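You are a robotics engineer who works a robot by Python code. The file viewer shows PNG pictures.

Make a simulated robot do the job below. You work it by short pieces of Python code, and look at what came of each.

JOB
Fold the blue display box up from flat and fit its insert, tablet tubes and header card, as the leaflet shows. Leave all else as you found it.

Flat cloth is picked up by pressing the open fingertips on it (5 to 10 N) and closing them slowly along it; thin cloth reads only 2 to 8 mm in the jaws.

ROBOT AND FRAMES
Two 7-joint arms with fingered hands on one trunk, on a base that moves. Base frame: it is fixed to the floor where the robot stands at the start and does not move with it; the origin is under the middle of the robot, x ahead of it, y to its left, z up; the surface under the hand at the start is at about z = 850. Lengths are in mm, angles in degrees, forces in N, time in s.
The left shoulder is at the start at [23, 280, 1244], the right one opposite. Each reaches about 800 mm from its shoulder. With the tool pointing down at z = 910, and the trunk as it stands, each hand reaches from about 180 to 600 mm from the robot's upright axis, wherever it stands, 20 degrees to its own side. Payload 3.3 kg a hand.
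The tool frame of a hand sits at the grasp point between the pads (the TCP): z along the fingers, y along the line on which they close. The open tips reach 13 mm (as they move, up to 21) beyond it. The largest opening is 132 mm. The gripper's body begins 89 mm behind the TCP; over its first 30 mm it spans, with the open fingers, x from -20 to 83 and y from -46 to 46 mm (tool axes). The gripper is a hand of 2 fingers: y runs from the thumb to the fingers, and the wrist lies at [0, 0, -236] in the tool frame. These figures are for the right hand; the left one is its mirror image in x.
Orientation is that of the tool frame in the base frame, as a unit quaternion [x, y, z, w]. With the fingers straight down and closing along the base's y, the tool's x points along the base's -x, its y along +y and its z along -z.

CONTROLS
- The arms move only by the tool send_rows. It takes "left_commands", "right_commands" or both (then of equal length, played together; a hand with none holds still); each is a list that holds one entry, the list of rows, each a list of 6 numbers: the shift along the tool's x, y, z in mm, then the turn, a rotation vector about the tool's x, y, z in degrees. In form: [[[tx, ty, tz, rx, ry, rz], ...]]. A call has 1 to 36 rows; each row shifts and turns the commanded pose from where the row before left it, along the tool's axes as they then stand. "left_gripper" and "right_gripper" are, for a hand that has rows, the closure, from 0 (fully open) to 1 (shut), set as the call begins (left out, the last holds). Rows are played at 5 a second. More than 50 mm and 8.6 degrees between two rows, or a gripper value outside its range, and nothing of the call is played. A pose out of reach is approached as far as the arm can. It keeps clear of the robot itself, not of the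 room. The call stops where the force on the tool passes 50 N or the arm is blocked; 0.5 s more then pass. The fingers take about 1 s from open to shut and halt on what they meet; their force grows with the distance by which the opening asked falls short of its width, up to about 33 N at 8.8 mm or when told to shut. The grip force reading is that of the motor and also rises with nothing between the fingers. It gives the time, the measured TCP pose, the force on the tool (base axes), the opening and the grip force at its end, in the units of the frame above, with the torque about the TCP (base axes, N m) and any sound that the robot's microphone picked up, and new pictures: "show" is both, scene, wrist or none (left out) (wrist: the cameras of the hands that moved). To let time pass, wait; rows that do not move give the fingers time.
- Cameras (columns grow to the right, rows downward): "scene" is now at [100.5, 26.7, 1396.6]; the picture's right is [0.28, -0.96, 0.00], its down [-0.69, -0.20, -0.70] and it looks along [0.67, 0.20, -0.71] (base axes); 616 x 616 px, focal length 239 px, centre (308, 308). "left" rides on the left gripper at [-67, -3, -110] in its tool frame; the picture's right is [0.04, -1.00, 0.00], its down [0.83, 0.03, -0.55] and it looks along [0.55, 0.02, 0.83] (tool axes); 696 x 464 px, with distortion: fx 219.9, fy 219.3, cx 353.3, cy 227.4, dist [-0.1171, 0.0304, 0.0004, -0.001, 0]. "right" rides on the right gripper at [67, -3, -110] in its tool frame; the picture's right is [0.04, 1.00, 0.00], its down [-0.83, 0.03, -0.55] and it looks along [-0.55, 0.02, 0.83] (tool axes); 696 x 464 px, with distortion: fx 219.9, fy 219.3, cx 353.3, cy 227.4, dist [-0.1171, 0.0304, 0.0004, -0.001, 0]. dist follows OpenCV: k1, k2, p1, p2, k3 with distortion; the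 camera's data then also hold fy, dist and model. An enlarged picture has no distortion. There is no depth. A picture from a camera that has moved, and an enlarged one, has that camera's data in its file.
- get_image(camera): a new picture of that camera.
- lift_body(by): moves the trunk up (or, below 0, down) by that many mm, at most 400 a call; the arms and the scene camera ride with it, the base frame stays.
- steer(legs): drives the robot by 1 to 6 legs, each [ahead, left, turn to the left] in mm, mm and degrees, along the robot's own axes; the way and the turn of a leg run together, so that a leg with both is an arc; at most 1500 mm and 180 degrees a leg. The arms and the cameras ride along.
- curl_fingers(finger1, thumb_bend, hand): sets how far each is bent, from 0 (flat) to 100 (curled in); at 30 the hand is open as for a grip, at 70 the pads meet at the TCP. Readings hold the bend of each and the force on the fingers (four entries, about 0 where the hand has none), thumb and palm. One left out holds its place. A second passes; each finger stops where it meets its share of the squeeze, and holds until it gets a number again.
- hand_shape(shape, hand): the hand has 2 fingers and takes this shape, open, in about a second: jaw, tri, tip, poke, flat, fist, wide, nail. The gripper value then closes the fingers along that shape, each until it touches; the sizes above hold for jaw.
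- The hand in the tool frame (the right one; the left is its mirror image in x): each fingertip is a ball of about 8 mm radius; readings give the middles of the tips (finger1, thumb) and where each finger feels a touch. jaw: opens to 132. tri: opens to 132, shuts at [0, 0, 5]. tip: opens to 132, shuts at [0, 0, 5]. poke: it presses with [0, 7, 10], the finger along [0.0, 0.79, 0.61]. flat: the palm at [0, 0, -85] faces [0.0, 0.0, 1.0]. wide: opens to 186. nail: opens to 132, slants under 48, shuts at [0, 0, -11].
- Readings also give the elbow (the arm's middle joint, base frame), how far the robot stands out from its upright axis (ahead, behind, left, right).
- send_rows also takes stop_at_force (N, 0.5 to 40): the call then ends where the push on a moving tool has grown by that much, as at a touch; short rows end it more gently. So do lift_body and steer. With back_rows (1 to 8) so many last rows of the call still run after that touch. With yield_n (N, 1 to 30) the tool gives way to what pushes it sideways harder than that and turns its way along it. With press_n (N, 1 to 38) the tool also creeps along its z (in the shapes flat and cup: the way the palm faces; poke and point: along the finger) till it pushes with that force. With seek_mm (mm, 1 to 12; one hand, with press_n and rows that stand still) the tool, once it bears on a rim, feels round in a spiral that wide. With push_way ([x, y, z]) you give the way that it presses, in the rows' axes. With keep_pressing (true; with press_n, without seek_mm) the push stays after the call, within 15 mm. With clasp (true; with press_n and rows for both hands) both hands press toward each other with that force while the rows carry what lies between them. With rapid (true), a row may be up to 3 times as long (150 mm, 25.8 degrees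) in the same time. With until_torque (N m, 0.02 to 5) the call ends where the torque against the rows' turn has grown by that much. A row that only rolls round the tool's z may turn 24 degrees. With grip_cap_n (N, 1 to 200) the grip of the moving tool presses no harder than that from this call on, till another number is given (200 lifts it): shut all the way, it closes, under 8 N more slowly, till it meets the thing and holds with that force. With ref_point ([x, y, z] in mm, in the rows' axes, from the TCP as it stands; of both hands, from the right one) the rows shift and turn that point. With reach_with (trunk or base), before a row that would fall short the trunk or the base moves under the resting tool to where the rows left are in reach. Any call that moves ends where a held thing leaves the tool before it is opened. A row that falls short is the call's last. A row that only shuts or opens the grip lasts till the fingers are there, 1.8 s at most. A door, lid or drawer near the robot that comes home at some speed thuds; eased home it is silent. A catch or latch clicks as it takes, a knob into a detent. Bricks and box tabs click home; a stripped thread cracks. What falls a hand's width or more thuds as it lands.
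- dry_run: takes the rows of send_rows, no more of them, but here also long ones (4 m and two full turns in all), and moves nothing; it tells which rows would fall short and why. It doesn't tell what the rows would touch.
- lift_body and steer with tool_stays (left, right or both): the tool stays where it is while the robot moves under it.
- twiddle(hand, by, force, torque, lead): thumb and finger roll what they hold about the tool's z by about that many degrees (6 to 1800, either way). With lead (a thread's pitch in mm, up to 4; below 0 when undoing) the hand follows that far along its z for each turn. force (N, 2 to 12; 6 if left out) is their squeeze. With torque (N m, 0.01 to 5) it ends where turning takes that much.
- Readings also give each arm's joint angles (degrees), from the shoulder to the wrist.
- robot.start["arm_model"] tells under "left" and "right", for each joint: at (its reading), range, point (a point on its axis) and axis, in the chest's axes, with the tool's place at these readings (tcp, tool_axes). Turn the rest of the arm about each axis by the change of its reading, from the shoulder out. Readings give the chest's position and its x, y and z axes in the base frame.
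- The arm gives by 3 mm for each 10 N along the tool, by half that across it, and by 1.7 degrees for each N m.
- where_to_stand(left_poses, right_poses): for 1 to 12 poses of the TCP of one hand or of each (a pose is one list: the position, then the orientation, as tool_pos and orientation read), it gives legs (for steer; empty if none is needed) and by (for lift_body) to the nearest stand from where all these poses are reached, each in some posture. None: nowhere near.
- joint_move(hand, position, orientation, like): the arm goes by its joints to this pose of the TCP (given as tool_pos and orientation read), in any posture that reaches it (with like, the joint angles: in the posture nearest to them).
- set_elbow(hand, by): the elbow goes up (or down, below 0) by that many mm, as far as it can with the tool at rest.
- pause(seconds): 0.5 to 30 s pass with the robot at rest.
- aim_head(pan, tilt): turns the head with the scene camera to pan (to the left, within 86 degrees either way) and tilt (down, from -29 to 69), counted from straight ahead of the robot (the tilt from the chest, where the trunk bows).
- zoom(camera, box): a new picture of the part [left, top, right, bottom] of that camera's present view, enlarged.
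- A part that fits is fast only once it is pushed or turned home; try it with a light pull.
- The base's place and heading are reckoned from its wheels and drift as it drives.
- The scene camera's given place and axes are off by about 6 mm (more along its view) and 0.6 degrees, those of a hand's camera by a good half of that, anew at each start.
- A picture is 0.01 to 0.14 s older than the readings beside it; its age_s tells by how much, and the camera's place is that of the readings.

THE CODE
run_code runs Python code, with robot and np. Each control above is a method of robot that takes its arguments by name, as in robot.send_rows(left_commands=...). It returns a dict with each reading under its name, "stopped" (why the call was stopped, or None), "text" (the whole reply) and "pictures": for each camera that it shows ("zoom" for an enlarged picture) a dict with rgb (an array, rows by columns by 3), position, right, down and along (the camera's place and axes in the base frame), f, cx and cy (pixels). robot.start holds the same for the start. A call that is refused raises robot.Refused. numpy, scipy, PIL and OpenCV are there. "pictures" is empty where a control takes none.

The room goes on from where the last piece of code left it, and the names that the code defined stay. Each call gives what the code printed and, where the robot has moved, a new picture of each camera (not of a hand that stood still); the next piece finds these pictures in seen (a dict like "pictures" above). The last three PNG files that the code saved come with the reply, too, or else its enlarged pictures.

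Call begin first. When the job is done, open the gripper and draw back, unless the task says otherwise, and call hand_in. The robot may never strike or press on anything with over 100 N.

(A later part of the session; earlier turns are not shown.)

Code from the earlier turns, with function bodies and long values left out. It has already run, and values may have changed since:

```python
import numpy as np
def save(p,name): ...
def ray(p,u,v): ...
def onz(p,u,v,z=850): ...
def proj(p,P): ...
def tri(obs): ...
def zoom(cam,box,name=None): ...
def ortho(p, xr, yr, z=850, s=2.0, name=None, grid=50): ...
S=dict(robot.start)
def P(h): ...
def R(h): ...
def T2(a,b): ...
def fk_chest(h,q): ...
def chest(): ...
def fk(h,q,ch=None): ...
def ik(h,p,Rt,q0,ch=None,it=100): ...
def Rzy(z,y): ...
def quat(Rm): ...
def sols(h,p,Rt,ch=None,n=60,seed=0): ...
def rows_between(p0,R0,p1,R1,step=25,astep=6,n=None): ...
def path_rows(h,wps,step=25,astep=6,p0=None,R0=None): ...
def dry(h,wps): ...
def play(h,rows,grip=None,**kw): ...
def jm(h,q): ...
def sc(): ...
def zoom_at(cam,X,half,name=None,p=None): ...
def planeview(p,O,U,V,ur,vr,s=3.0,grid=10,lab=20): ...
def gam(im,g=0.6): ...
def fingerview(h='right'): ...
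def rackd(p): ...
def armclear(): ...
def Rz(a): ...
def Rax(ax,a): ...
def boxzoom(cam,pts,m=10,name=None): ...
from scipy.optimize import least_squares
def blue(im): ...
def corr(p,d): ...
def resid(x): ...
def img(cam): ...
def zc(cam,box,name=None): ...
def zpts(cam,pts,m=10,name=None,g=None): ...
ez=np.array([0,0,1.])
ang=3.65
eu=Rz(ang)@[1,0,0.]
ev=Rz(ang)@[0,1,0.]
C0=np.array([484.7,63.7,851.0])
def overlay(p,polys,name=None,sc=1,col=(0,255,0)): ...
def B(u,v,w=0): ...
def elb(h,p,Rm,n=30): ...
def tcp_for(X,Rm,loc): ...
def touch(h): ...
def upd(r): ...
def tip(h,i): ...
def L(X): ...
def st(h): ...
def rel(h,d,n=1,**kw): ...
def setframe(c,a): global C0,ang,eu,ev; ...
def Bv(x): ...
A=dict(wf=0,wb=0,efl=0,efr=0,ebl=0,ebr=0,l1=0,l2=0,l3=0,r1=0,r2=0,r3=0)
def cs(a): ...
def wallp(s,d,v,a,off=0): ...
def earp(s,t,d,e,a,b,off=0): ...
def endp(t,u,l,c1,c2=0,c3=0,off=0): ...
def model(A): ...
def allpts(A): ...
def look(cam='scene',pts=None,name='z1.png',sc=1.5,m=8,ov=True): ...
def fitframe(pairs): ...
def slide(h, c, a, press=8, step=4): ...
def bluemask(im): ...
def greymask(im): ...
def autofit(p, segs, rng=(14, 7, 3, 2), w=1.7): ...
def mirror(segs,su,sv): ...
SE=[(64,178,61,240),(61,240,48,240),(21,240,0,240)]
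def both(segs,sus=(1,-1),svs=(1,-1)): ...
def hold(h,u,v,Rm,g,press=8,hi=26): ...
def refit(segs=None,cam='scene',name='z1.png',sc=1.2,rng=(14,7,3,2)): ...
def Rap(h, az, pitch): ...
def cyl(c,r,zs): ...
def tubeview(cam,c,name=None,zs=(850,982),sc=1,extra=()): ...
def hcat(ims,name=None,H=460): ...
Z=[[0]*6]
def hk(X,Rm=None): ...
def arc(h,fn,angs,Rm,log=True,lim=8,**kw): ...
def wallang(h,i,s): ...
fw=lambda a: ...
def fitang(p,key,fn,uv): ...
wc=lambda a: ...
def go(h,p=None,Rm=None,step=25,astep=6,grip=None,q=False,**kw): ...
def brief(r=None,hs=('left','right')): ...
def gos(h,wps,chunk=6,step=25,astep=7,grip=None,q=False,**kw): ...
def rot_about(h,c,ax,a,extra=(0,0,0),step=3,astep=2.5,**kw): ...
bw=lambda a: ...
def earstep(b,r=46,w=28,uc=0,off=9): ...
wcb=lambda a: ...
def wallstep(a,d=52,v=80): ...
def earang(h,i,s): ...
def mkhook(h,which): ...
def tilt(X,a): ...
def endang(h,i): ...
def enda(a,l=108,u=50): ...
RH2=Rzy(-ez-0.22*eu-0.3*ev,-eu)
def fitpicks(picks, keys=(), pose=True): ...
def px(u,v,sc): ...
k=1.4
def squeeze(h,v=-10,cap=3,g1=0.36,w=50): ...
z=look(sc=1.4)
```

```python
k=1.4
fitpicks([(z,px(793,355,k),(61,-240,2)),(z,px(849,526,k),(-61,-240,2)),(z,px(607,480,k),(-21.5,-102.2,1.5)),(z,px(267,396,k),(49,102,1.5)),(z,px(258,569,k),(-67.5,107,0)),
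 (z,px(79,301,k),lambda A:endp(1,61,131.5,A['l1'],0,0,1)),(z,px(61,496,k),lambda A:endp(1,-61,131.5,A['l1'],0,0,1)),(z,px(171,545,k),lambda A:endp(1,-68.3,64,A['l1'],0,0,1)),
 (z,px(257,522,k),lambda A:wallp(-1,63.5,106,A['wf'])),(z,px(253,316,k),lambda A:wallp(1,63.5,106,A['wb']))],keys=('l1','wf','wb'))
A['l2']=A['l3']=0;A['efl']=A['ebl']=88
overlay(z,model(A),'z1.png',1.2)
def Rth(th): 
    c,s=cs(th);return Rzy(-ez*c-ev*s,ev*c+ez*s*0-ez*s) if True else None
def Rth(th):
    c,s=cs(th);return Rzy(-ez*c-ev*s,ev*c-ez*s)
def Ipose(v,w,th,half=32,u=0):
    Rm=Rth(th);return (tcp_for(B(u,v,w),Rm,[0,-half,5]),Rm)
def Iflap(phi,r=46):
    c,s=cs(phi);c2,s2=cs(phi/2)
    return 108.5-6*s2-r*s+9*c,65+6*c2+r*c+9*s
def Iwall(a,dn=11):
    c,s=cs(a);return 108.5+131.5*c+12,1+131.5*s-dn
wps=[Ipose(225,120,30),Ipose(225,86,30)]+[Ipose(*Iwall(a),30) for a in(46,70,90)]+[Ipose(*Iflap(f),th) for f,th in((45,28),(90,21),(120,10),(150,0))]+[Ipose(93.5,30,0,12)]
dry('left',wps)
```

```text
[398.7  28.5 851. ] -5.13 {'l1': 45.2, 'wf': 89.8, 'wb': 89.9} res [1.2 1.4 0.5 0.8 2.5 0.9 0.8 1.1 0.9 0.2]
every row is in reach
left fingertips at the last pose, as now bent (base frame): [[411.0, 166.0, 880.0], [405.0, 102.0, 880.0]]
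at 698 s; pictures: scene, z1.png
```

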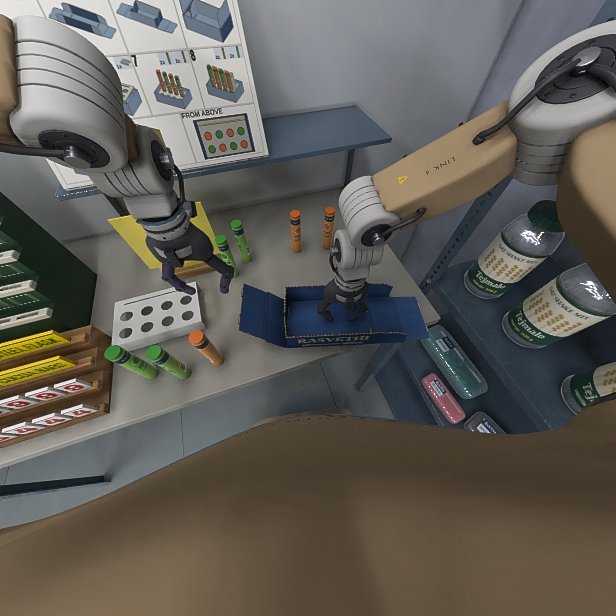

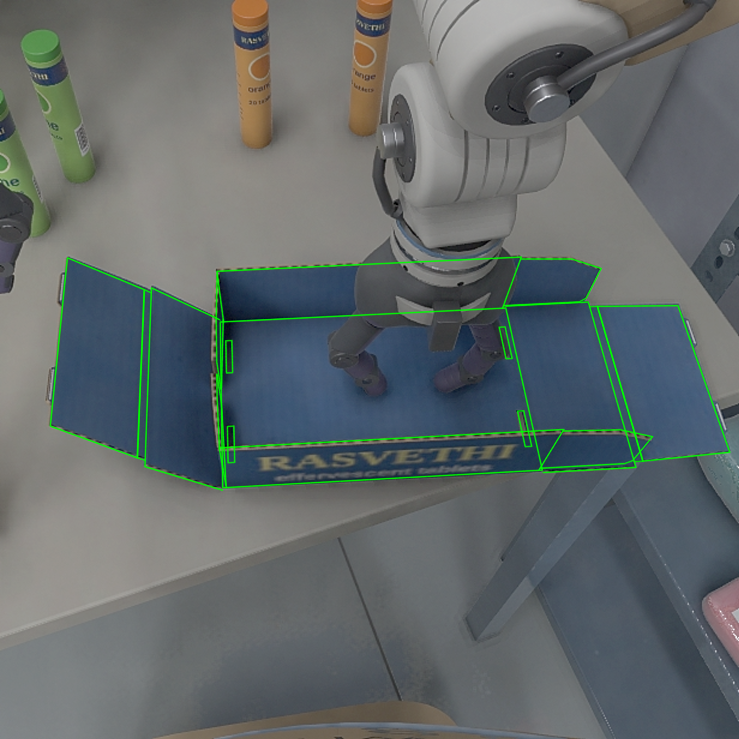

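```python
def fr(): return np.array([np.dot(S['right_force'],e) for e in(eu,ev,ez)])
def stepI(v,w,th,half=32,lim=9,g=None,tag='',**kw):
    r=go('left',*Ipose(v,w,th,half),step=5,astep=3,q=True,grip=g,**kw);print(tag,end=' ');st('left')
    return not r['stopped'] and np.linalg.norm(S['left_force'])<lim
def sideview(name=None):
    pts=[B(-70,30,0),B(70,30,0),B(-70,150,0),B(70,150,0),B(0,40,135),B(0,150,135)]
    a=zpts('scene',pts,g=0.6);b=img('left');b['rgb']=gam(b['rgb'])
    return hcat([overlay(a,model(A)),overlay(b,model(A))],name,H=560)
gos('left',[Ipose(225,120,30),Ipose(225,86,30)],step=10,q=True);st('left')
ok=True
for a_ in (46,58,70,82,90):
    ok=ok and stepI(*Iwall(a_),30,tag=a_)
A['l1']=90
im1=sideview()
for f,th in ((15,30),(30,29),(45,28),(60,26)):
    ok=ok and stepI(*Iflap(f,48),th,tag=f)
A['l2']=A['l3']=30
save(im1,'z1.png');sideview('z2.png');print(fr())
```

```text
left tips [ -0.1 281.5  53.8] [  0.2 224.9  86. ] F [ 0.8 -0.1 -0.1] ff 0.1 0.0 touch None
46 left tips [  0.7 267.2  53.1] [  1.1 210.6  85.3] F [ 0.2  0.  -0.6] ff 0.0 0.0 touch None
58 left tips [ -1.4 245.8  69.8] [ -1.  189.4 102.2] F [-0.7 -0.4 -0.5] ff 0.1 0.2 touch None
70 left tips [  1.3 223.4  82.2] [  1.7 166.9 114.6] F [-0.3  1.2  0.5] ff 0.0 0.4 touch [None, [-0.2, -42.3, 3.7]]
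82 left tips [ -0.9 194.2  88.5] [ -1.  137.9 121.3] F [-0.4  0.6  0.3] ff 0.1 0.6 touch [None, [0.0, -39.4, 7.0]]
90 left tips [ -0.2 177.3  88.9] [  0.4 120.3 121.6] F [-0.4  0.7  0. ] ff 0.1 0.5 touch [None, [-0.4, -40.6, 8.7]]
15 left tips [ -0.9 161.4  88. ] [  0.8 106.3 119.2] F [ 0.1  1.4 -0.7] ff 0.0 1.3 touch [None, [1.0, -35.6, 14.2]]
30 left tips [ -0.8 146.6  86.1] [ -1.4  90.1 116.7] F [-0.3  1.7 -0.4] ff 0.0 1.8 touch [None, [1.3, -34.6, 13.7]]
45 left tips [  0.8 135.8  81.6] [  0.4  78.8 111.4] F [1.8 1.2 0.3] ff 0.1 2.1 touch [None, [-2.0, -35.6, 13.9]]
60 left tips [ -0.6 126.5  74.7] [ -0.5  68.1 102.9] F [0.6 1.1 0.5] ff 0.0 1.6 touch [None, [0.2, -38.1, 14.5]]
[ 0.5 -5.4 21.5]
at 714 s; pictures: scene, right, left, z1.png, z2.png
```

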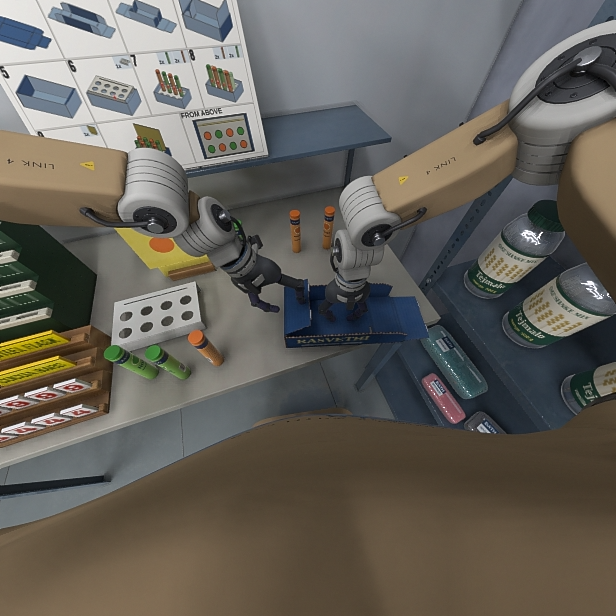

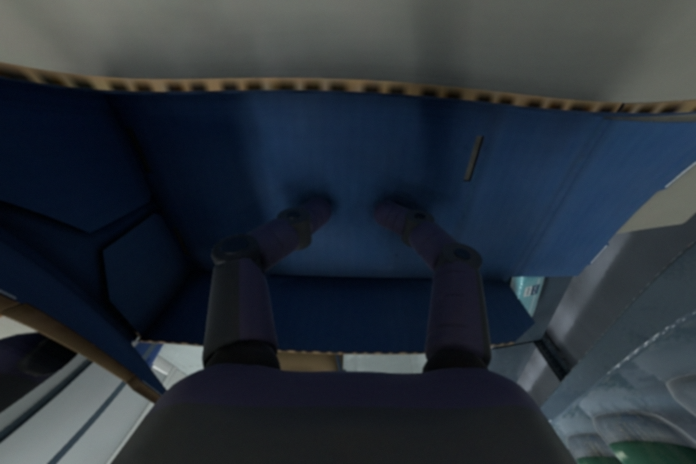

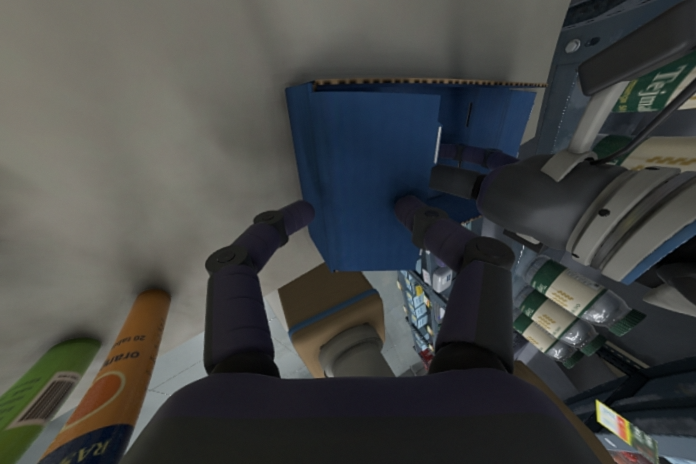

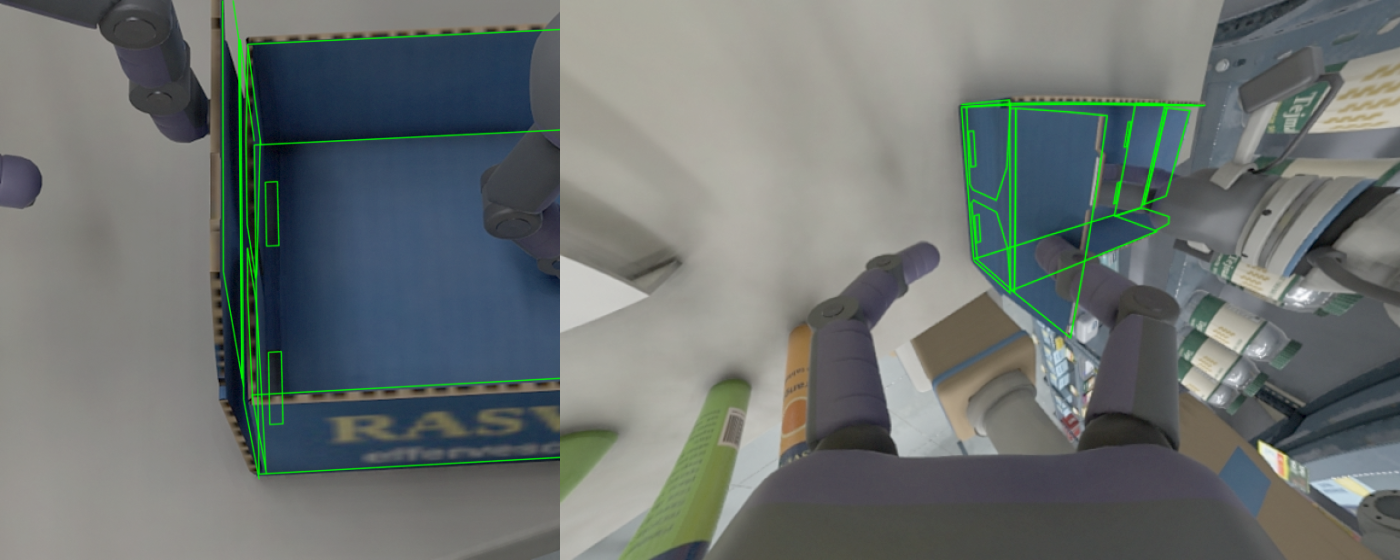

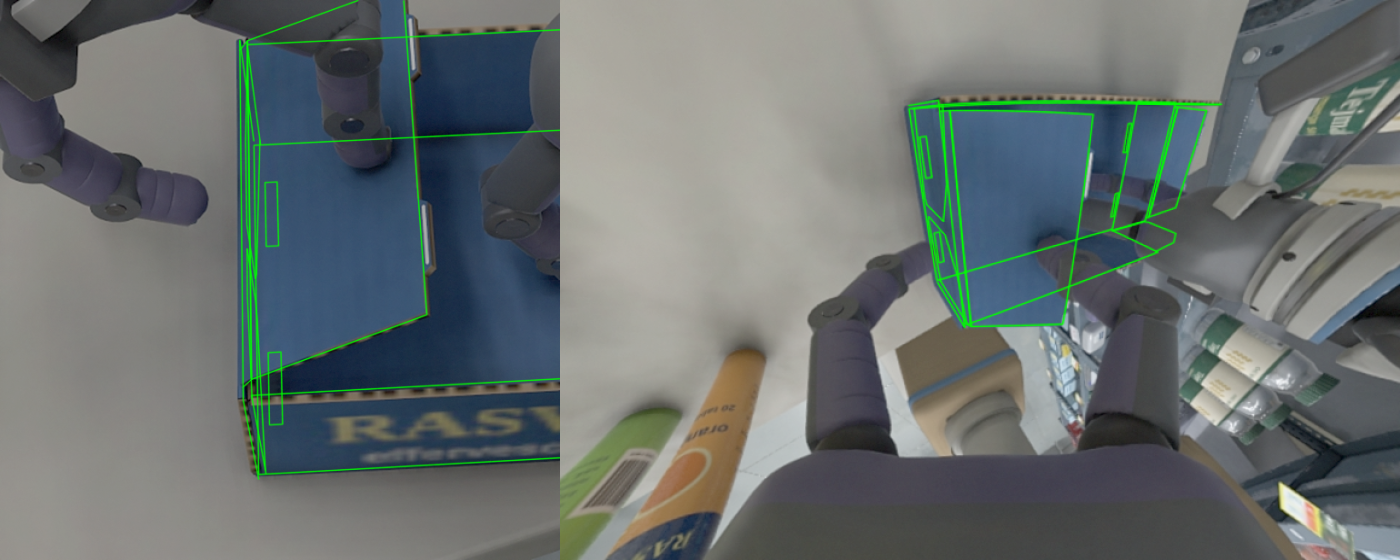

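```python
for f,th in ((75,25),(90,22),(105,16),(120,10)):
    ok=ok and stepI(*Iflap(f,46),th,tag=f)
A['l2']=A['l3']=60
sideview('z2.png');print(fr())
```

```text
75 left tips [  1.5 122.8  62.1] [ 1.4 63.8 89.1] F [-0.2  0.3  1.3] ff 0.0 1.9 touch [None, [2.4, -37.1, 13.7]]
90 left tips [ -1.2 115.6  54. ] [-1.  57.1 79.9] F [-0.7  1.6  2.7] ff 1.1 1.8 touch [[0.3, 25.8, 7.8], [0.4, -33.3, 12.6]]
105 left tips [ -0.1 118.6  47.2] [ 0.3 55.3 65.2] F [-2.  -0.2  1.7] ff 0.0 1.7 touch [None, [-0.1, -29.8, 11.5]]
120 left tips [  1.2 122.   40.5] [ 1.7 58.2 51.3] F [-1.3 -1.   2. ] ff 0.1 1.6 touch [None, [0.6, -28.3, 10.3]]
[ 1.6 -2.3 21.1]
at 718 s; pictures: scene, left, z2.png
```

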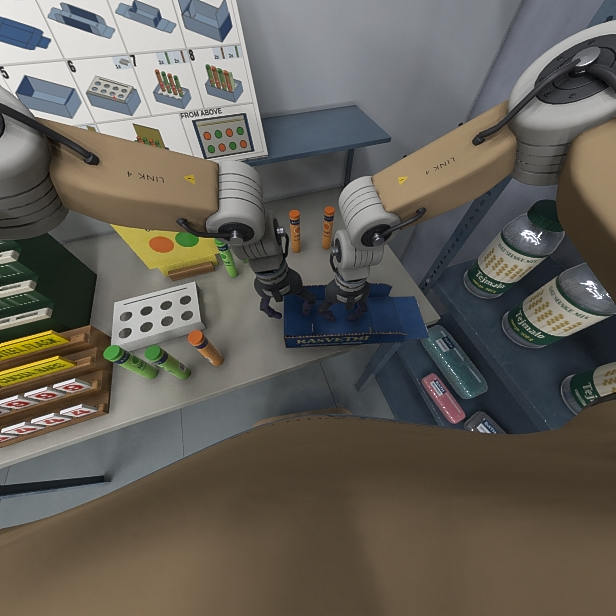

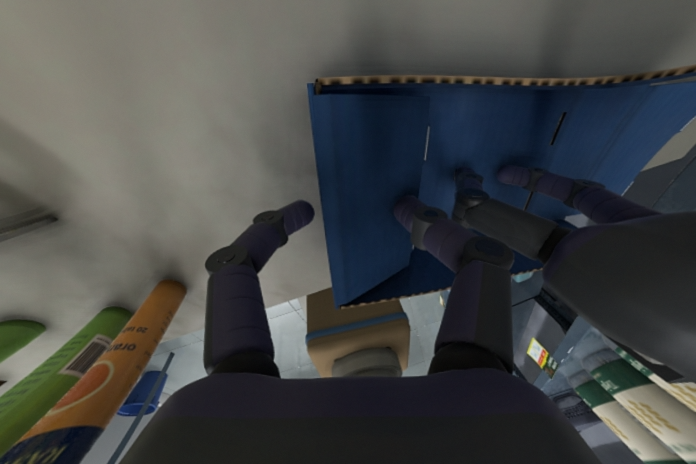

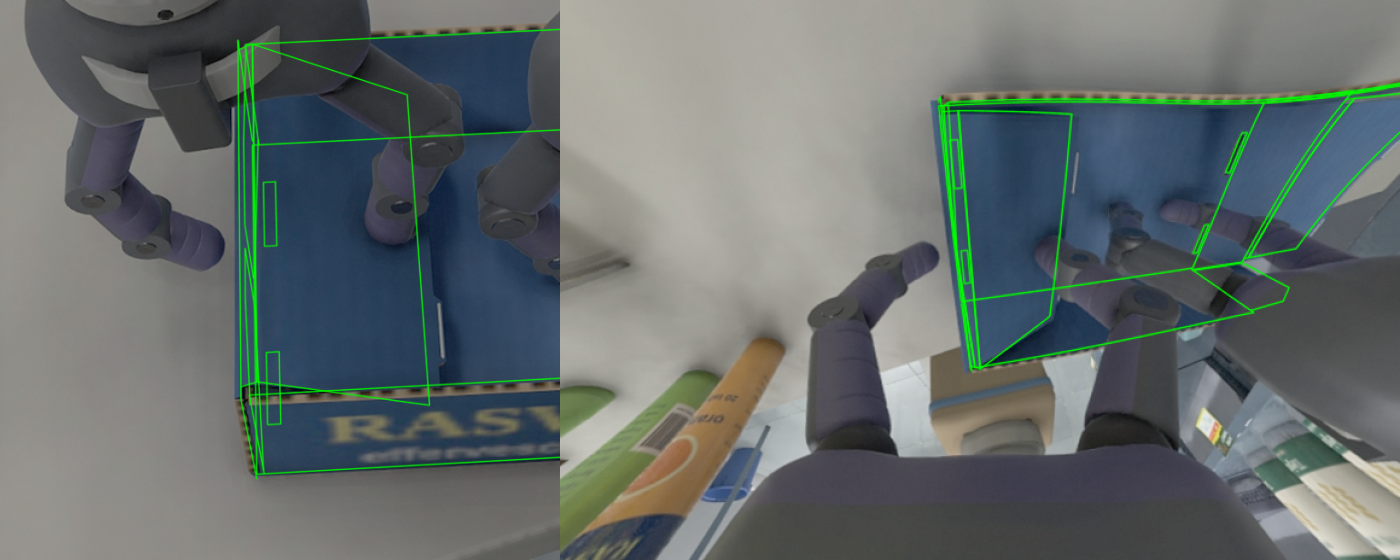

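```python
JM=np.array([[0,74.3],[.2,61.7],[.4,48],[.6,34.4],[.64,32],[.7,28.3],[.8,21.7],[.9,14.9],[.95,11.5],[1,8.3]])
def gj(half): return float(np.interp(-half,-JM[:,1],JM[:,0]))
def sounds(r): 
    for l in r['text'].split('\n'):
        if any(w in l.lower() for w in('sound','click','thud','crack','heard')): print('   SOUND',l)
for f,r_,th in ((135,45,5),(148,42,2),(160,39,0),(170,37,0)):
    v,w=Iflap(f,r_);half=(119-v)/2
    r=go('left',*Ipose(v,w,th,half),step=3,astep=3,q=True,grip=gj(half),grip_cap_n=5);sounds(r);r=play('left',Z*3);sounds(r)
    print(f,round(half,1),end=' ');st('left')
A['l2']=A['l3']=85
sideview('z1.png');print(fr(),S['left_grip_width'],S['left_finger_force'])
```

```text
135 27.1 left tips [ -0.6 118.   40. ] [-0.7 65.5 43.8] F [1.  0.3 2.8] ff 3.4 2.6 touch [[0.1, 18.0, 4.5], [0.2, -23.5, 9.9]]
148 23.1 left tips [ -1.2 116.9  35.9] [-1.5 72.4 37.4] F [1.5 0.8 2.2] ff 3.7 2.7 touch [[-0.1, 15.5, 3.8], [-0.2, -17.0, 7.8]]
160 19.1 left tips [  0.3 118.1  33.2] [ 1.  79.1 31.7] F [-2.1 -0.3  0. ] ff 2.4 2.6 touch [[-0.3, 10.6, 3.9], [0.3, -13.8, 7.4]]
170 15.9 left tips [ -0.2 117.2  31.2] [-0.  83.9 31.2] F [-0.9 -3.1  1.9] ff 2.1 4.3 touch [[0.1, 9.1, 4.1], [-0.3, -12.9, 7.1]]
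[ 0.1  0.5 22. ] 21.5 4.3
at 726 s; pictures: scene, left, z1.png
```

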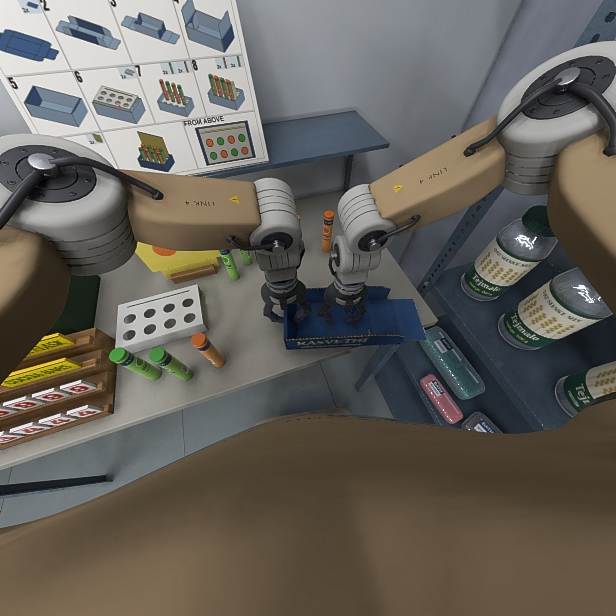

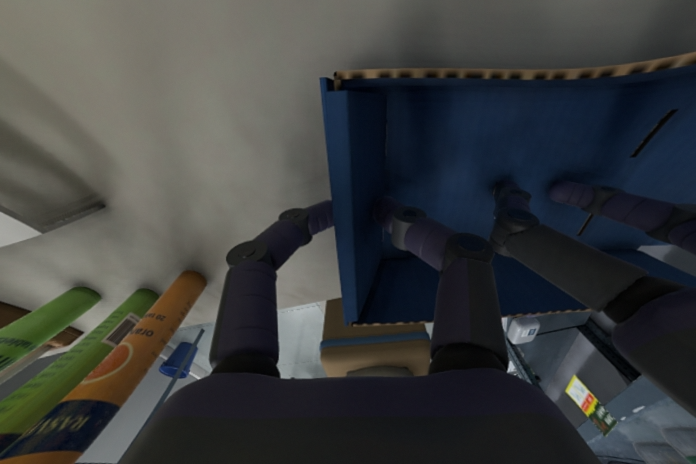

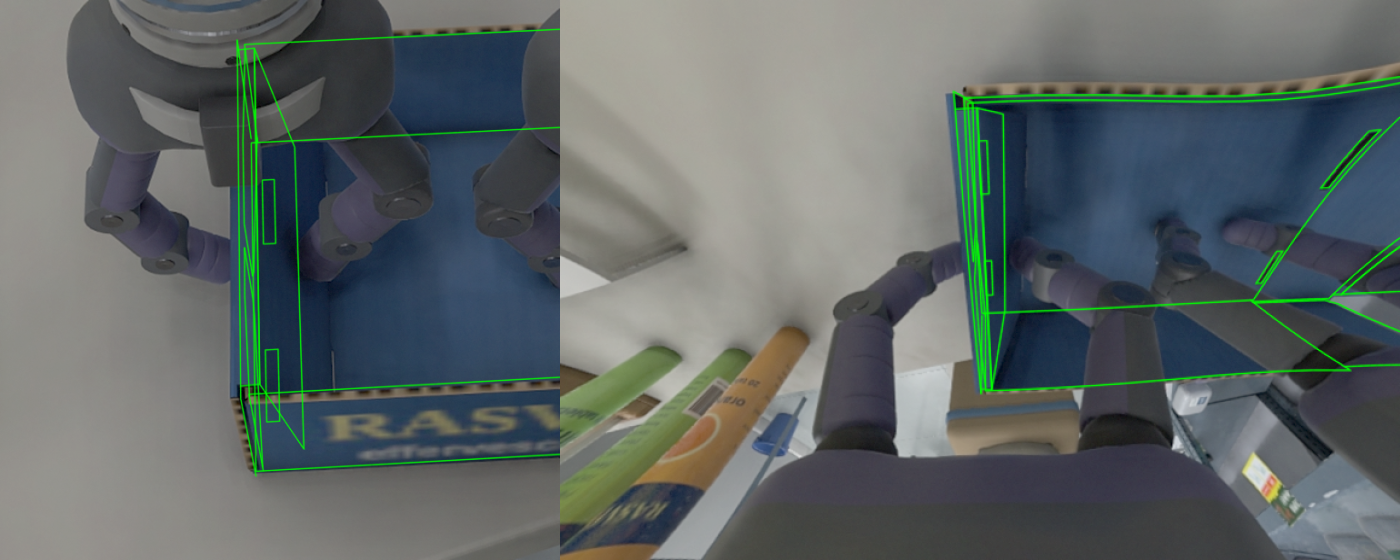

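```python
for cap,vc,w in ((9,103.5,29),(14,105,28),(22,105.7,28)):
    r=go('left',B(0,vc,w+5),Rth(0),step=1.5,q=True,grip=1.0,grip_cap_n=cap);sounds(r);r=play('left',Z*5);sounds(r)
    print(cap,end=' ');st('left');print('    ',S['left_grip_width'],S['left_finger_force'],fr())
    if S['left_grip_width']<8: break
A['l2']=A['l3']=90
sideview('z1.png');print(r['text'][-400:])
```

```text
9 left tips [  0.3 116.   31.6] [-0.2 83.2 31.2] F [-1.  -2.6  1.8] ff 6.4 9.1 touch [[-0.3, 8.8, 4.2], [-0.3, -13.7, 6.3]]
     20.3 8.5 [ 1.4 -2.  18.3]
14 left tips [ -0.9 116.4  30.9] [-0.9 85.  31.1] F [ 0.4 -6.5  6.5] ff 9.5 17.4 touch [[0.7, 8.5, 4.8], [0.0, -12.2, 6.7]]
     19.7 14.0 [ 0.7 -1.5 24.4]
22 left tips [  0.5 117.3  30.4] [-0.2 86.9 31.5] F [-1.4 -7.8  9.6] ff 17.3 26.7 touch [[-0.2, 8.4, 3.6], [0.6, -12.9, 4.4]]
     21.0 21.9 [-0.2 -0.4 24.5]
.0, 5.5, -83.5]
right_elbow: [346.3, -156.6, 1294.1]
left joints allow a turn about the tool's z of: [40.0, -280.0]
trunk travel left (down, up): [-536.0, 225.0]
robot x, y, heading: [34.3, 132.7, 0.3]
stands out: [463.0, 308.0, 342.0, 353.0]
chest position: [41.1, 132.4, 1254.5]
chest axes: [[0.9999, -0.0013, -0.0145], [0.0013, 1.0, 0.0013], [0.0145, -0.0013, 0.9999]]
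head pan, tilt: [-8.1, 58.0]
at 733 s; pictures: scene, z1.png
```

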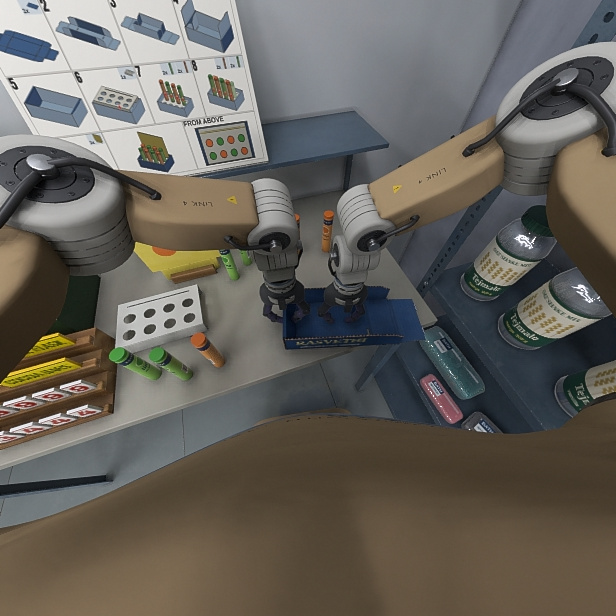

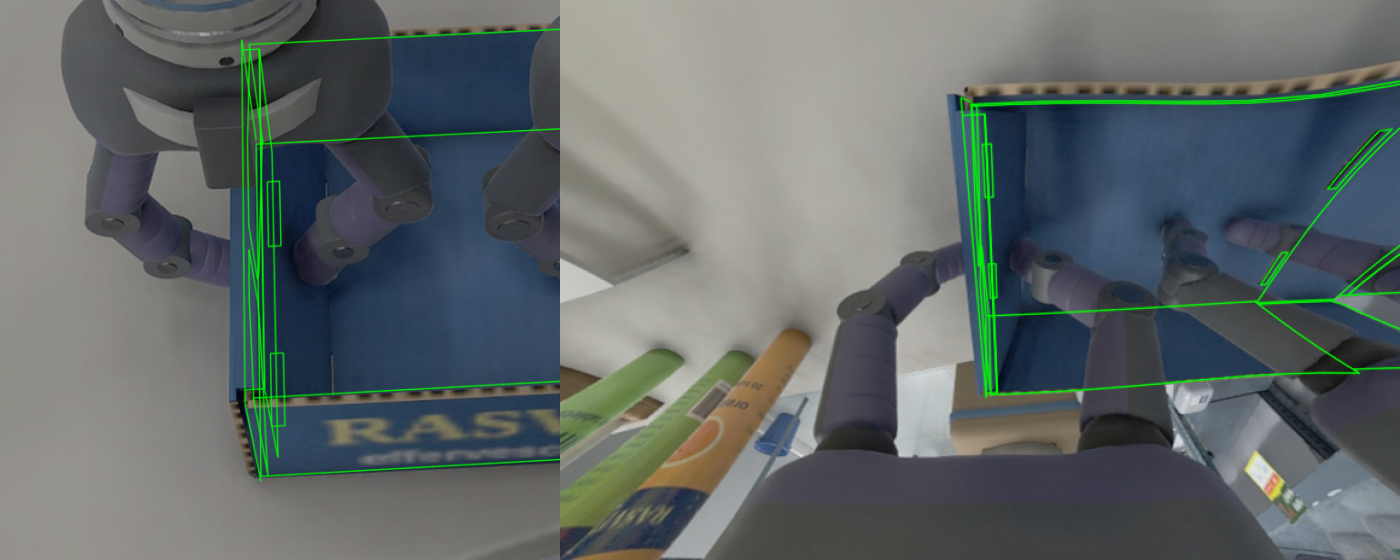

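```python
for i in range(6):
    r=rel('left',ez*1.5,2);sounds(r);r=play('left',Z*2);sounds(r)
    st('left');print('    ',S['left_grip_width'],S['left_finger_force'],fr())
    if S['left_grip_width']<9 or S['left_force'][2]<-7: break
sideview('z1.png')
```

```text
left tips [  0.4 117.4  30.7] [-0.2 87.  31.8] F [-0.9 -9.9  8.3] ff 15.8 25.5 touch [[-0.2, 7.8, 2.7], [0.0, -12.2, 5.5]]
     20.8 22.0 [ 0.4  0.4 22.9]
left tips [ -0.7 119.5  30.6] [-0.1 89.4 30.7] F [-0.2 -6.5  1.9] ff 14.6 20.5 touch [[0.1, 7.2, 3.0], [0.0, -11.6, 4.9]]
     20.1 22.2 [-0.1  0.1 22.9]
left tips [  1.6 116.2  31.9] [ 1.3 89.2 30.4] F [-0.5 -5.3  0.2] ff 14.0 19.0 touch [[-0.1, 6.8, 3.3], [0.0, -11.0, 4.3]]
     19.0 21.9 [-1.3 -1.1 24.4]
left tips [  0.4 116.5  30.8] [ 0.3 93.9 31.1] F [ 0.6 -3.9  0.5] ff 12.6 16.0 touch [[0.3, 4.8, 3.0], [0.0, -8.9, 3.0]]
     17.0 21.9 [ 0.1  2.1 23.2]
left tips [ -0.8 118.   31.9] [ 0.2 98.2 31.5] F [ 0.7 -3.3 -0.6] ff 14.4 17.5 touch [[0.3, 3.0, 3.0], [0.5, -5.9, 3.2]]
     11.6 22.4 [-1.7  1.3 22.9]
left tips [ -0.8 118.   31.5] [ 0.1 98.3 32. ] F [ 0.5 -2.7 -2. ] ff 14.0 17.2 touch [[0.5, 3.9, 2.5], [-0.2, -5.9, 2.6]]
     11.6 22.1 [-0.8  1.7 22.5]
at 742 s; pictures: scene, right, left, z1.png
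```

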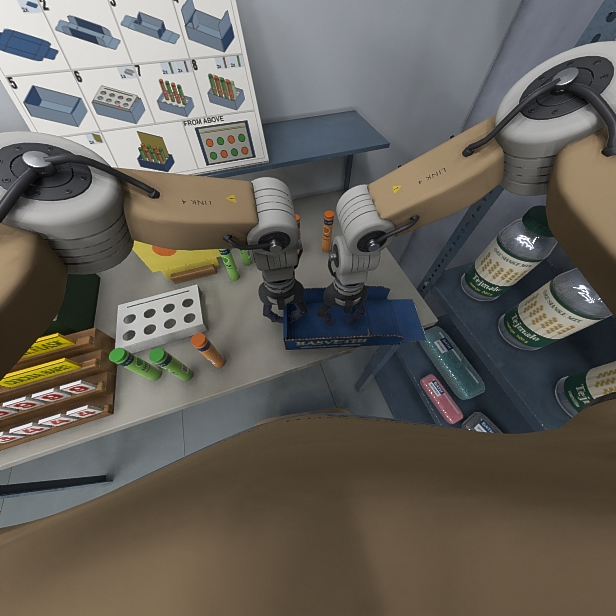

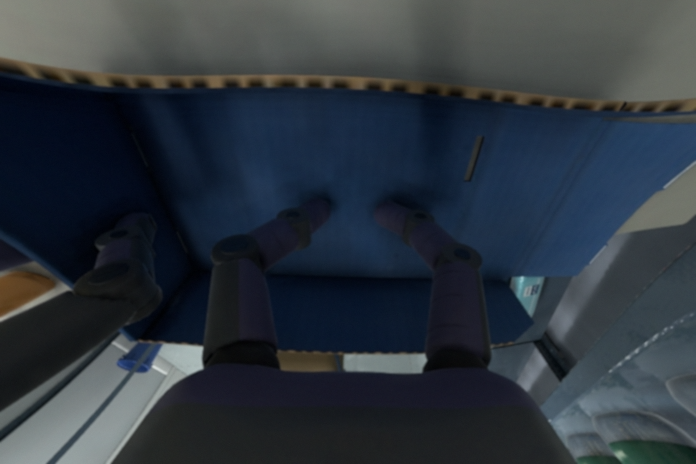

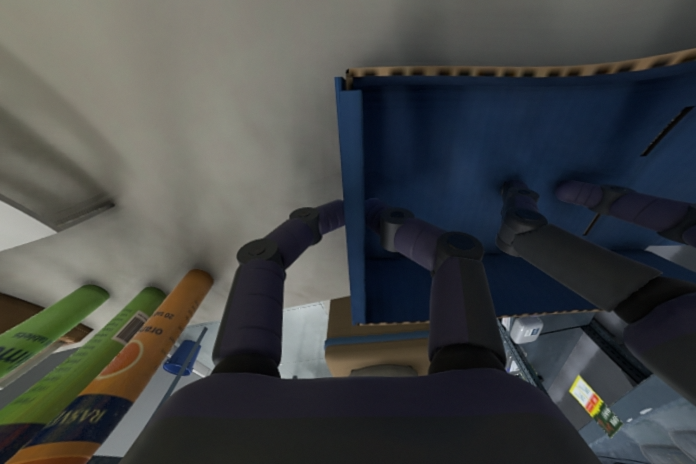

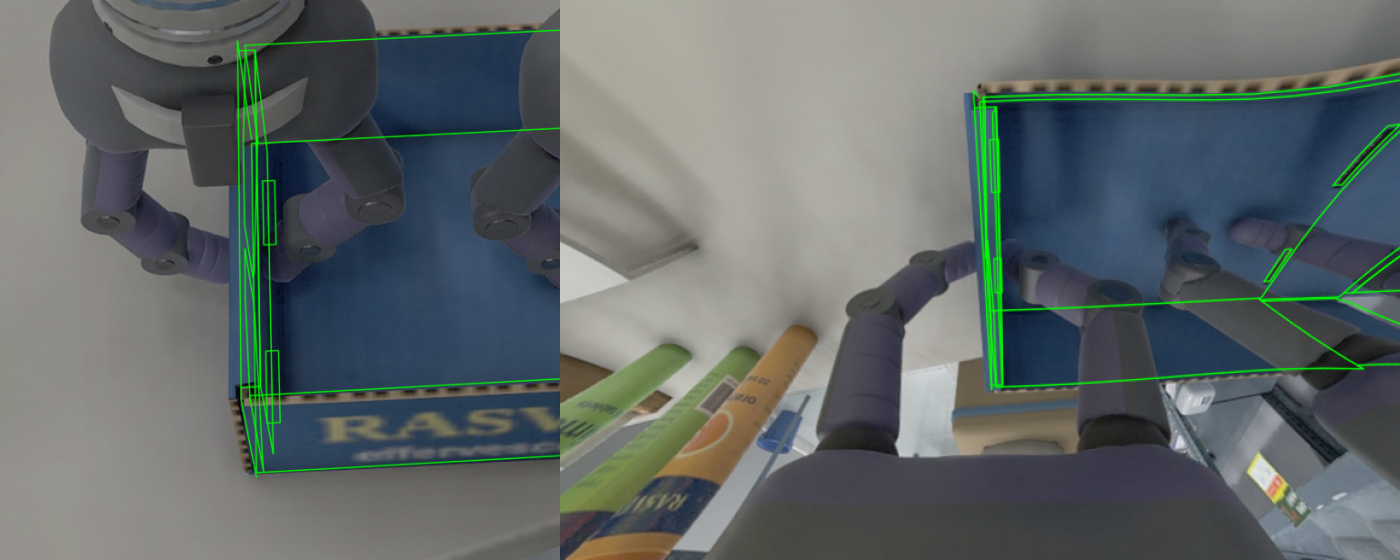

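```python
print([k for k in S if k not in robot.start])
a=zpts('right',[B(55,108,0),B(15,108,0),B(55,88,0),B(15,88,0),B(35,100,10)],6,g=0.45)
b=zpts('scene',[B(60,115,0),B(-60,115,0),B(60,85,0),B(-60,85,0)],3,g=0.45)
c=zpts('left',[B(70,115,0),B(15,115,0),B(70,85,0),B(15,85,0),B(66,108,66)],6,g=0.45)
hcat([a['rgb'],b['rgb']],'z1.png',H=560);save(c,'z2.png')
```

```text
["left joints allow a turn about the tool's z of", "right joints allow a turn about the tool's z of", 'left_mean force', 'right_mean force', 'right_touch', 'stopped in row 12 (right hand)', 'right_still pressing with', 'left hand out of reach, approached as far as the arm can', 'stopped in row 6 (right hand)', 'left_touch', 'stopped in row 13 (left hand)', 'stopped in row 11 (left hand)', 'stopped in row 8 (right hand)', 'stopped in row 7 (right hand)', 'stopped in row 3 (right hand)', 'stopped in row 11 (right hand)', 'stopped in row 14 (left hand)', 'left_still pressing with', 'stopped in row 1 (left hand)', 'stopped in row 7 (left hand)', 'stopped in row 3 (left hand)', 'stopped in row 8 (left hand)']
at 742 s; pictures: z1.png, z2.png
```

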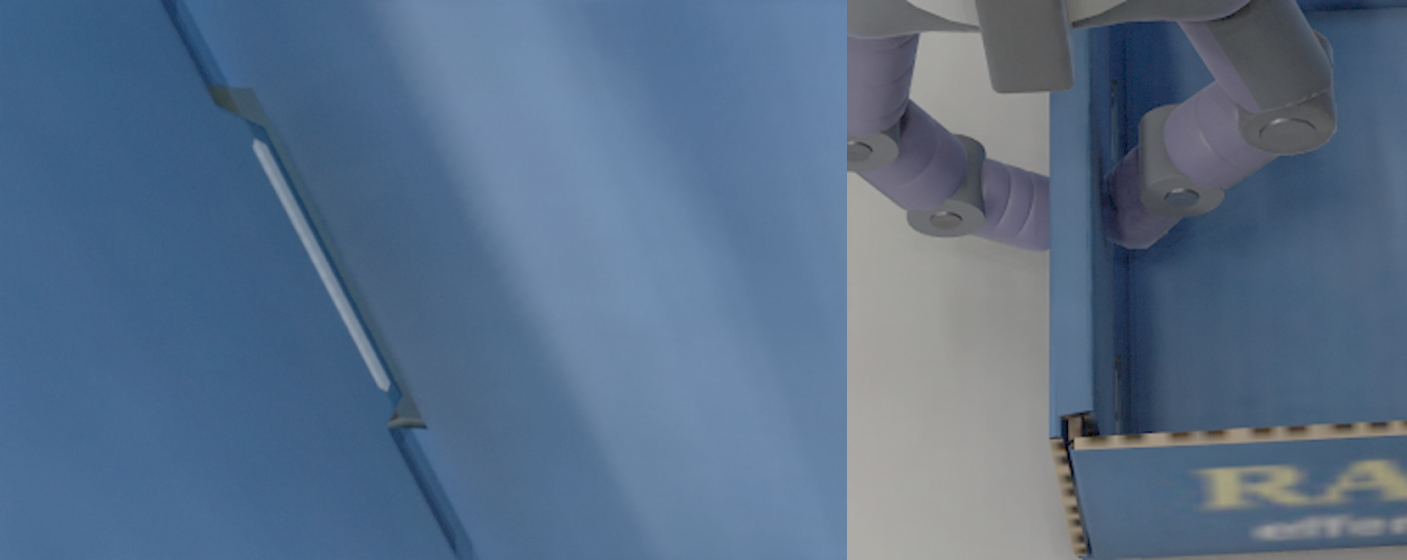

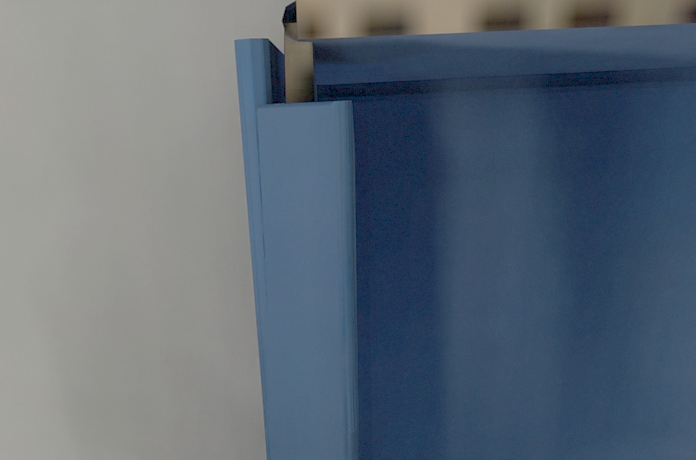

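```python
KNOWN=set(S.keys())
def sounds(r):
    for l in r['text'].split('\n'):
        k_=l.split(':')[0]
        if k_ not in KNOWN and not k_.startswith('stopped'): print('   >>',l)
for i in range(7):
    r=rel('left',-ez*1.3-ev*0.3,2);sounds(r);r=play('left',Z*2);sounds(r)
    st('left');print('    ',S['left_grip_width'],S['left_finger_force'],fr())
    if S['left_force'][2]>9: break
a=zpts('right',[B(55,108,0),B(15,108,0),B(55,88,0),B(15,88,0),B(35,100,10)],6,g=0.45)
b=zpts('scene',[B(60,115,0),B(-60,115,0),B(60,85,0),B(-60,85,0)],3,g=0.45)
hcat([a['rgb'],b['rgb']],'z1.png',H=460)
```

```text
left tips [ -1.3 118.2  30.8] [ 0.1 98.4 31.7] F [ 0.9 -3.3 -0.3] ff 14.6 17.5 touch [[0.4, 4.8, 3.5], [0.2, -6.1, 3.2]]
     11.6 21.7 [-0.5  1.7 22.9]
left tips [ -1.2 118.2  30.7] [ 0.2 98.4 31.6] F [-0.6 -3.2  0.5] ff 15.2 17.7 touch [[-0.2, 4.3, 3.1], [0.6, -5.3, 2.8]]
     11.6 22.3 [-1.3  1.4 23.8]
left tips [ -1.2 118.   30.5] [ 0.2 98.2 31.4] F [-0.7 -0.6 -0.1] ff 16.6 16.7 touch [[-0.3, 3.8, 3.1], [-0.4, -5.9, 3.6]]
     11.6 22.1 [-1.3  1.4 24. ]
left tips [ -1.2 118.   30.2] [ 0.2 98.2 31.1] F [-0.1  0.1  0.2] ff 17.2 16.7 touch [[-0.1, 3.9, 3.2], [0.1, -4.8, 3.3]]
     11.2 22.0 [ 0.2  0.3 22.9]
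left tips [ -0.7 117.2  31.3] [ 0.7 97.4 32.2] F [-0.1  1.4  2.9] ff 18.6 17.4 touch [[0.0, 4.3, 2.4], [-0.6, -5.1, 3.7]]
     11.2 22.1 [-0.2 -1.2 23.9]
left tips [  0.5 117.5  30.2] [ 1.8 97.7 30.9] F [-0.7  2.9  8.2] ff 20.4 17.6 touch [[-0.4, 4.6, 3.2], [0.0, -5.2, 2.6]]
     11.3 21.9 [ 0.2 -0.3 22.5]
left tips [  0.4 117.6  29.9] [ 1.8 97.8 30.8] F [-0.9  2.4  8.5] ff 21.4 18.4 touch [[-0.9, 3.8, 2.3], [0.7, -4.8, 2.7]]
     11.3 21.8 [ 0.4  1.3 22.2]
at 752 s; pictures: scene, z1.png
```

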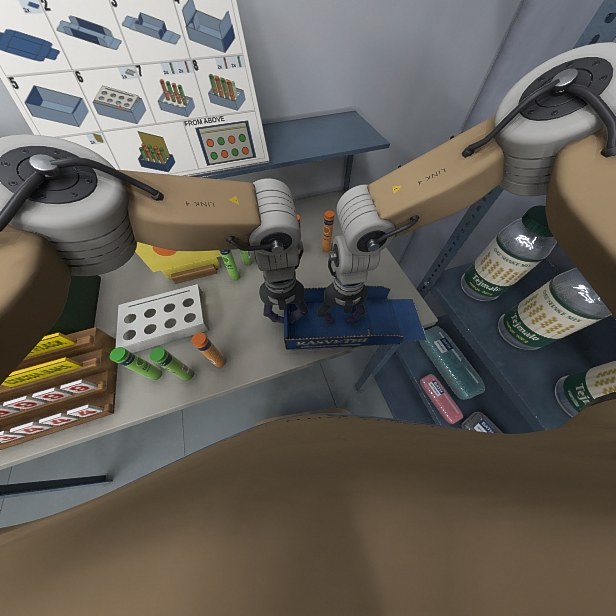

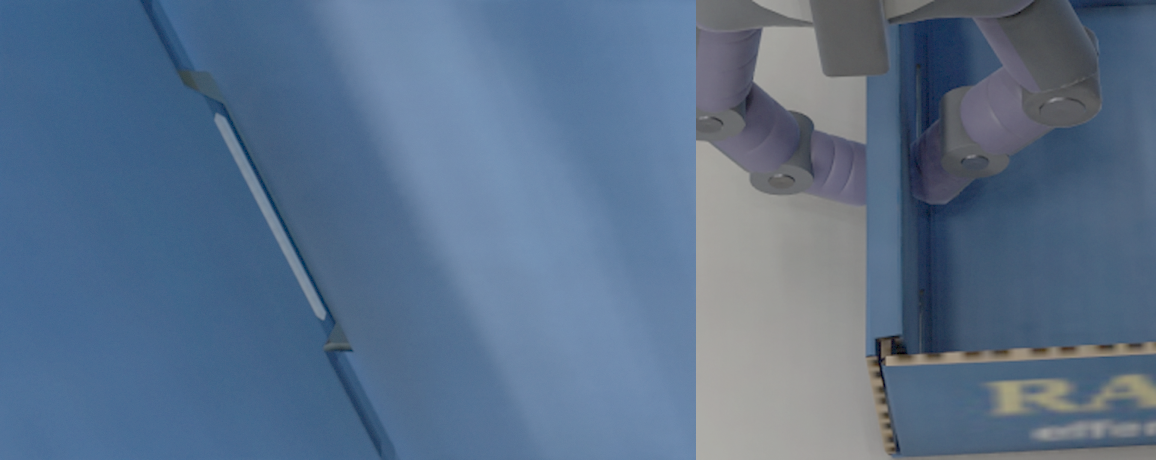

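```python
def tabview(name=None):
    a=zpts('right',[B(55,108,0),B(15,108,0),B(55,88,0),B(15,88,0),B(35,100,10)],6,g=0.45)
    b=zpts('scene',[B(70,115,0),B(-70,115,0),B(70,85,0),B(-70,85,0),B(0,108,66)],3,g=0.45)
    return hcat([a['rgb'],b['rgb']],name,H=400)
for i in range(4):
    r=rel('left',-ez*1.5,2);sounds(r);r=play('left',Z*2);sounds(r)
    st('left');print('    ',S['left_grip_width'],S['left_finger_force'],fr())
    if S['left_force'][2]>15: break
im1=tabview()
for cap in (12,6,3):
    r=play('left',Z*5,1.0,grip_cap_n=cap);sounds(r);st('left');print('    ',S['left_grip_width'],S['left_finger_force'],fr())
im2=tabview()
save(np.vstack([im1,im2]),'z1.png')
```

```text
left tips [  0.6 117.4  28.5] [ 2.  97.6 29.4] F [-1.6  3.7 11.5] ff 22.0 19.0 touch [[-0.1, 3.4, 2.5], [-0.3, -4.7, 3.1]]
     12.1 22.1 [ 0.5  0.9 23.1]
   >> heard: click, click
left tips [  0.6 117.2  28. ] [ 2.  97.4 28.9] F [-2.   3.3 13.8] ff 22.7 19.7 touch [[0.1, 4.0, 2.7], [-0.2, -4.6, 1.8]]
     12.5 21.5 [ 0.4 -1.2 22.1]
left tips [ -0.2 116.2  27.8] [ 0.2 96.9 29. ] F [-3.2  3.2 15.6] ff 23.5 20.1 touch [[0.6, 4.2, 3.5], [-0.1, -4.8, 2.0]]
     13.0 21.9 [ 0.9  0.6 22.3]
left tips [ -0.  116.4  28.4] [ 0.3 96.  27.8] F [-1.5  2.4 15.1] ff 12.7 10.4 touch [[-0.9, 3.8, 2.0], [0.5, -4.6, 2.4]]
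     15.0 12.1 [ 1.5 -0.1 22.3]
left tips [  0.8 117.2  27.8] [ 0.3 94.5 26.4] F [0.3 1.9 5.4] ff 5.1 2.9 touch [[-0.4, 4.2, 2.9], [-0.4, -4.9, 3.4]]
     13.0 6.1 [ 0.5  0.  20.9]
   >> heard: click, click
left tips [  0.5 118.3  22.8] [-0.6 94.7 22.9] F [0.3 1.7 2.5] ff 2.3 0.5 touch [[0.0, 4.9, 3.9], [-0.3, -5.0, 3.1]]
     11.3 2.9 [-0.1  1.1 21.8]
at 760 s; pictures: scene, left, z1.png
```

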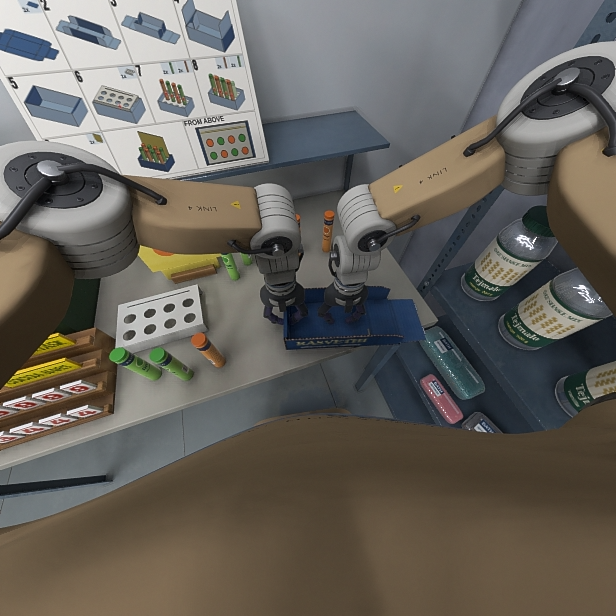

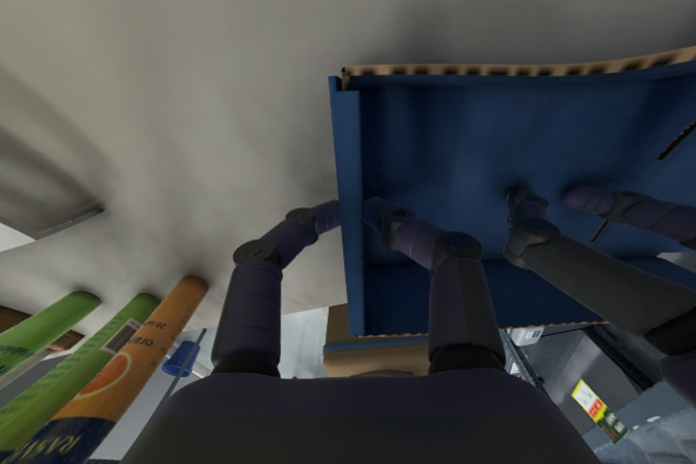

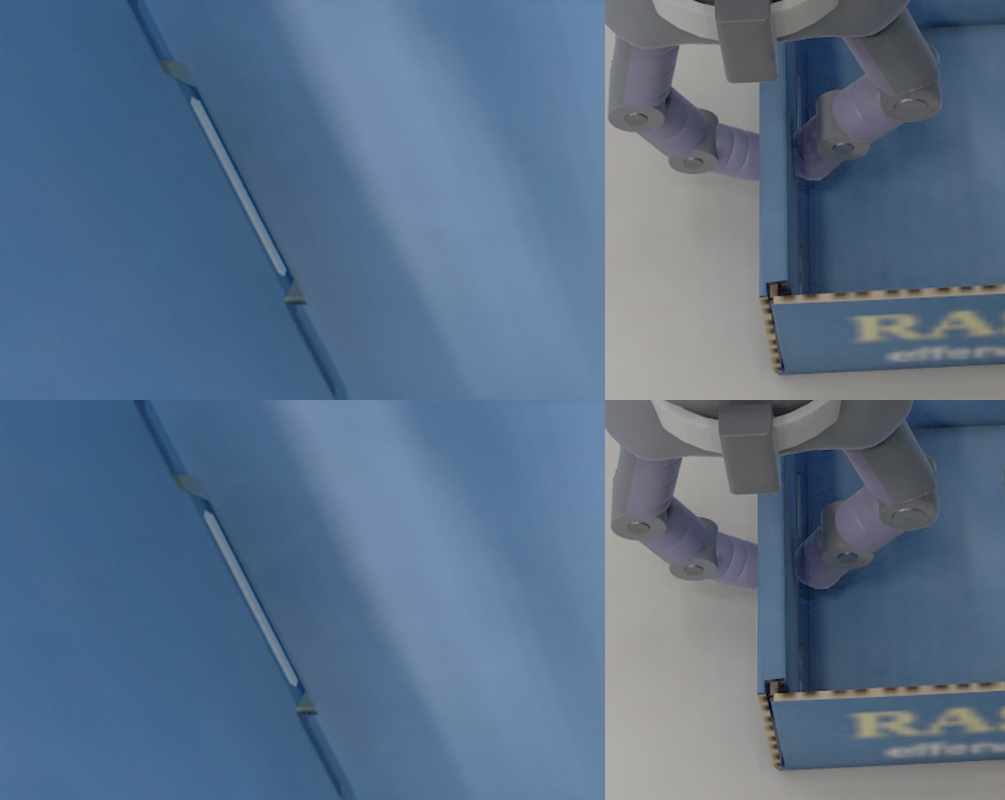

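```python
for g in (0.88,0.82,0.7):
    r=play('left',Z*5,g,grip_cap_n=200);sounds(r);st('left');print('    ',S['left_grip_width'],S['left_finger_force'],fr())
    if touch('left') and touch('left')[1] and g<0.85: break
r=upd(robot.pause(seconds=3));sounds(r)
tabview('z1.png')
```

```text
left tips [ -1.5 119.4  22.9] [-1.6 89.4 22.5] F [-0.3 -1.  -0.3] ff 0.1 0.0 touch None
     16.9 0.0 [ 0.3  0.6 22.4]
left tips [ -1.8 125.8  21.5] [-1.1 85.4 22.1] F [-0.1  0.2  1.1] ff 0.0 0.0 touch None
     25.0 0.1 [-0.2  0.8 22.7]
left tips [ -1.8 133.2  21.8] [-2.2 77.4 23.2] F [ 0.8  0.9 -0.1] ff 0.0 0.1 touch None
     40.6 0.0 [ 0.4  1.2 21.6]
at 767 s; pictures: scene, left, z1.png
```

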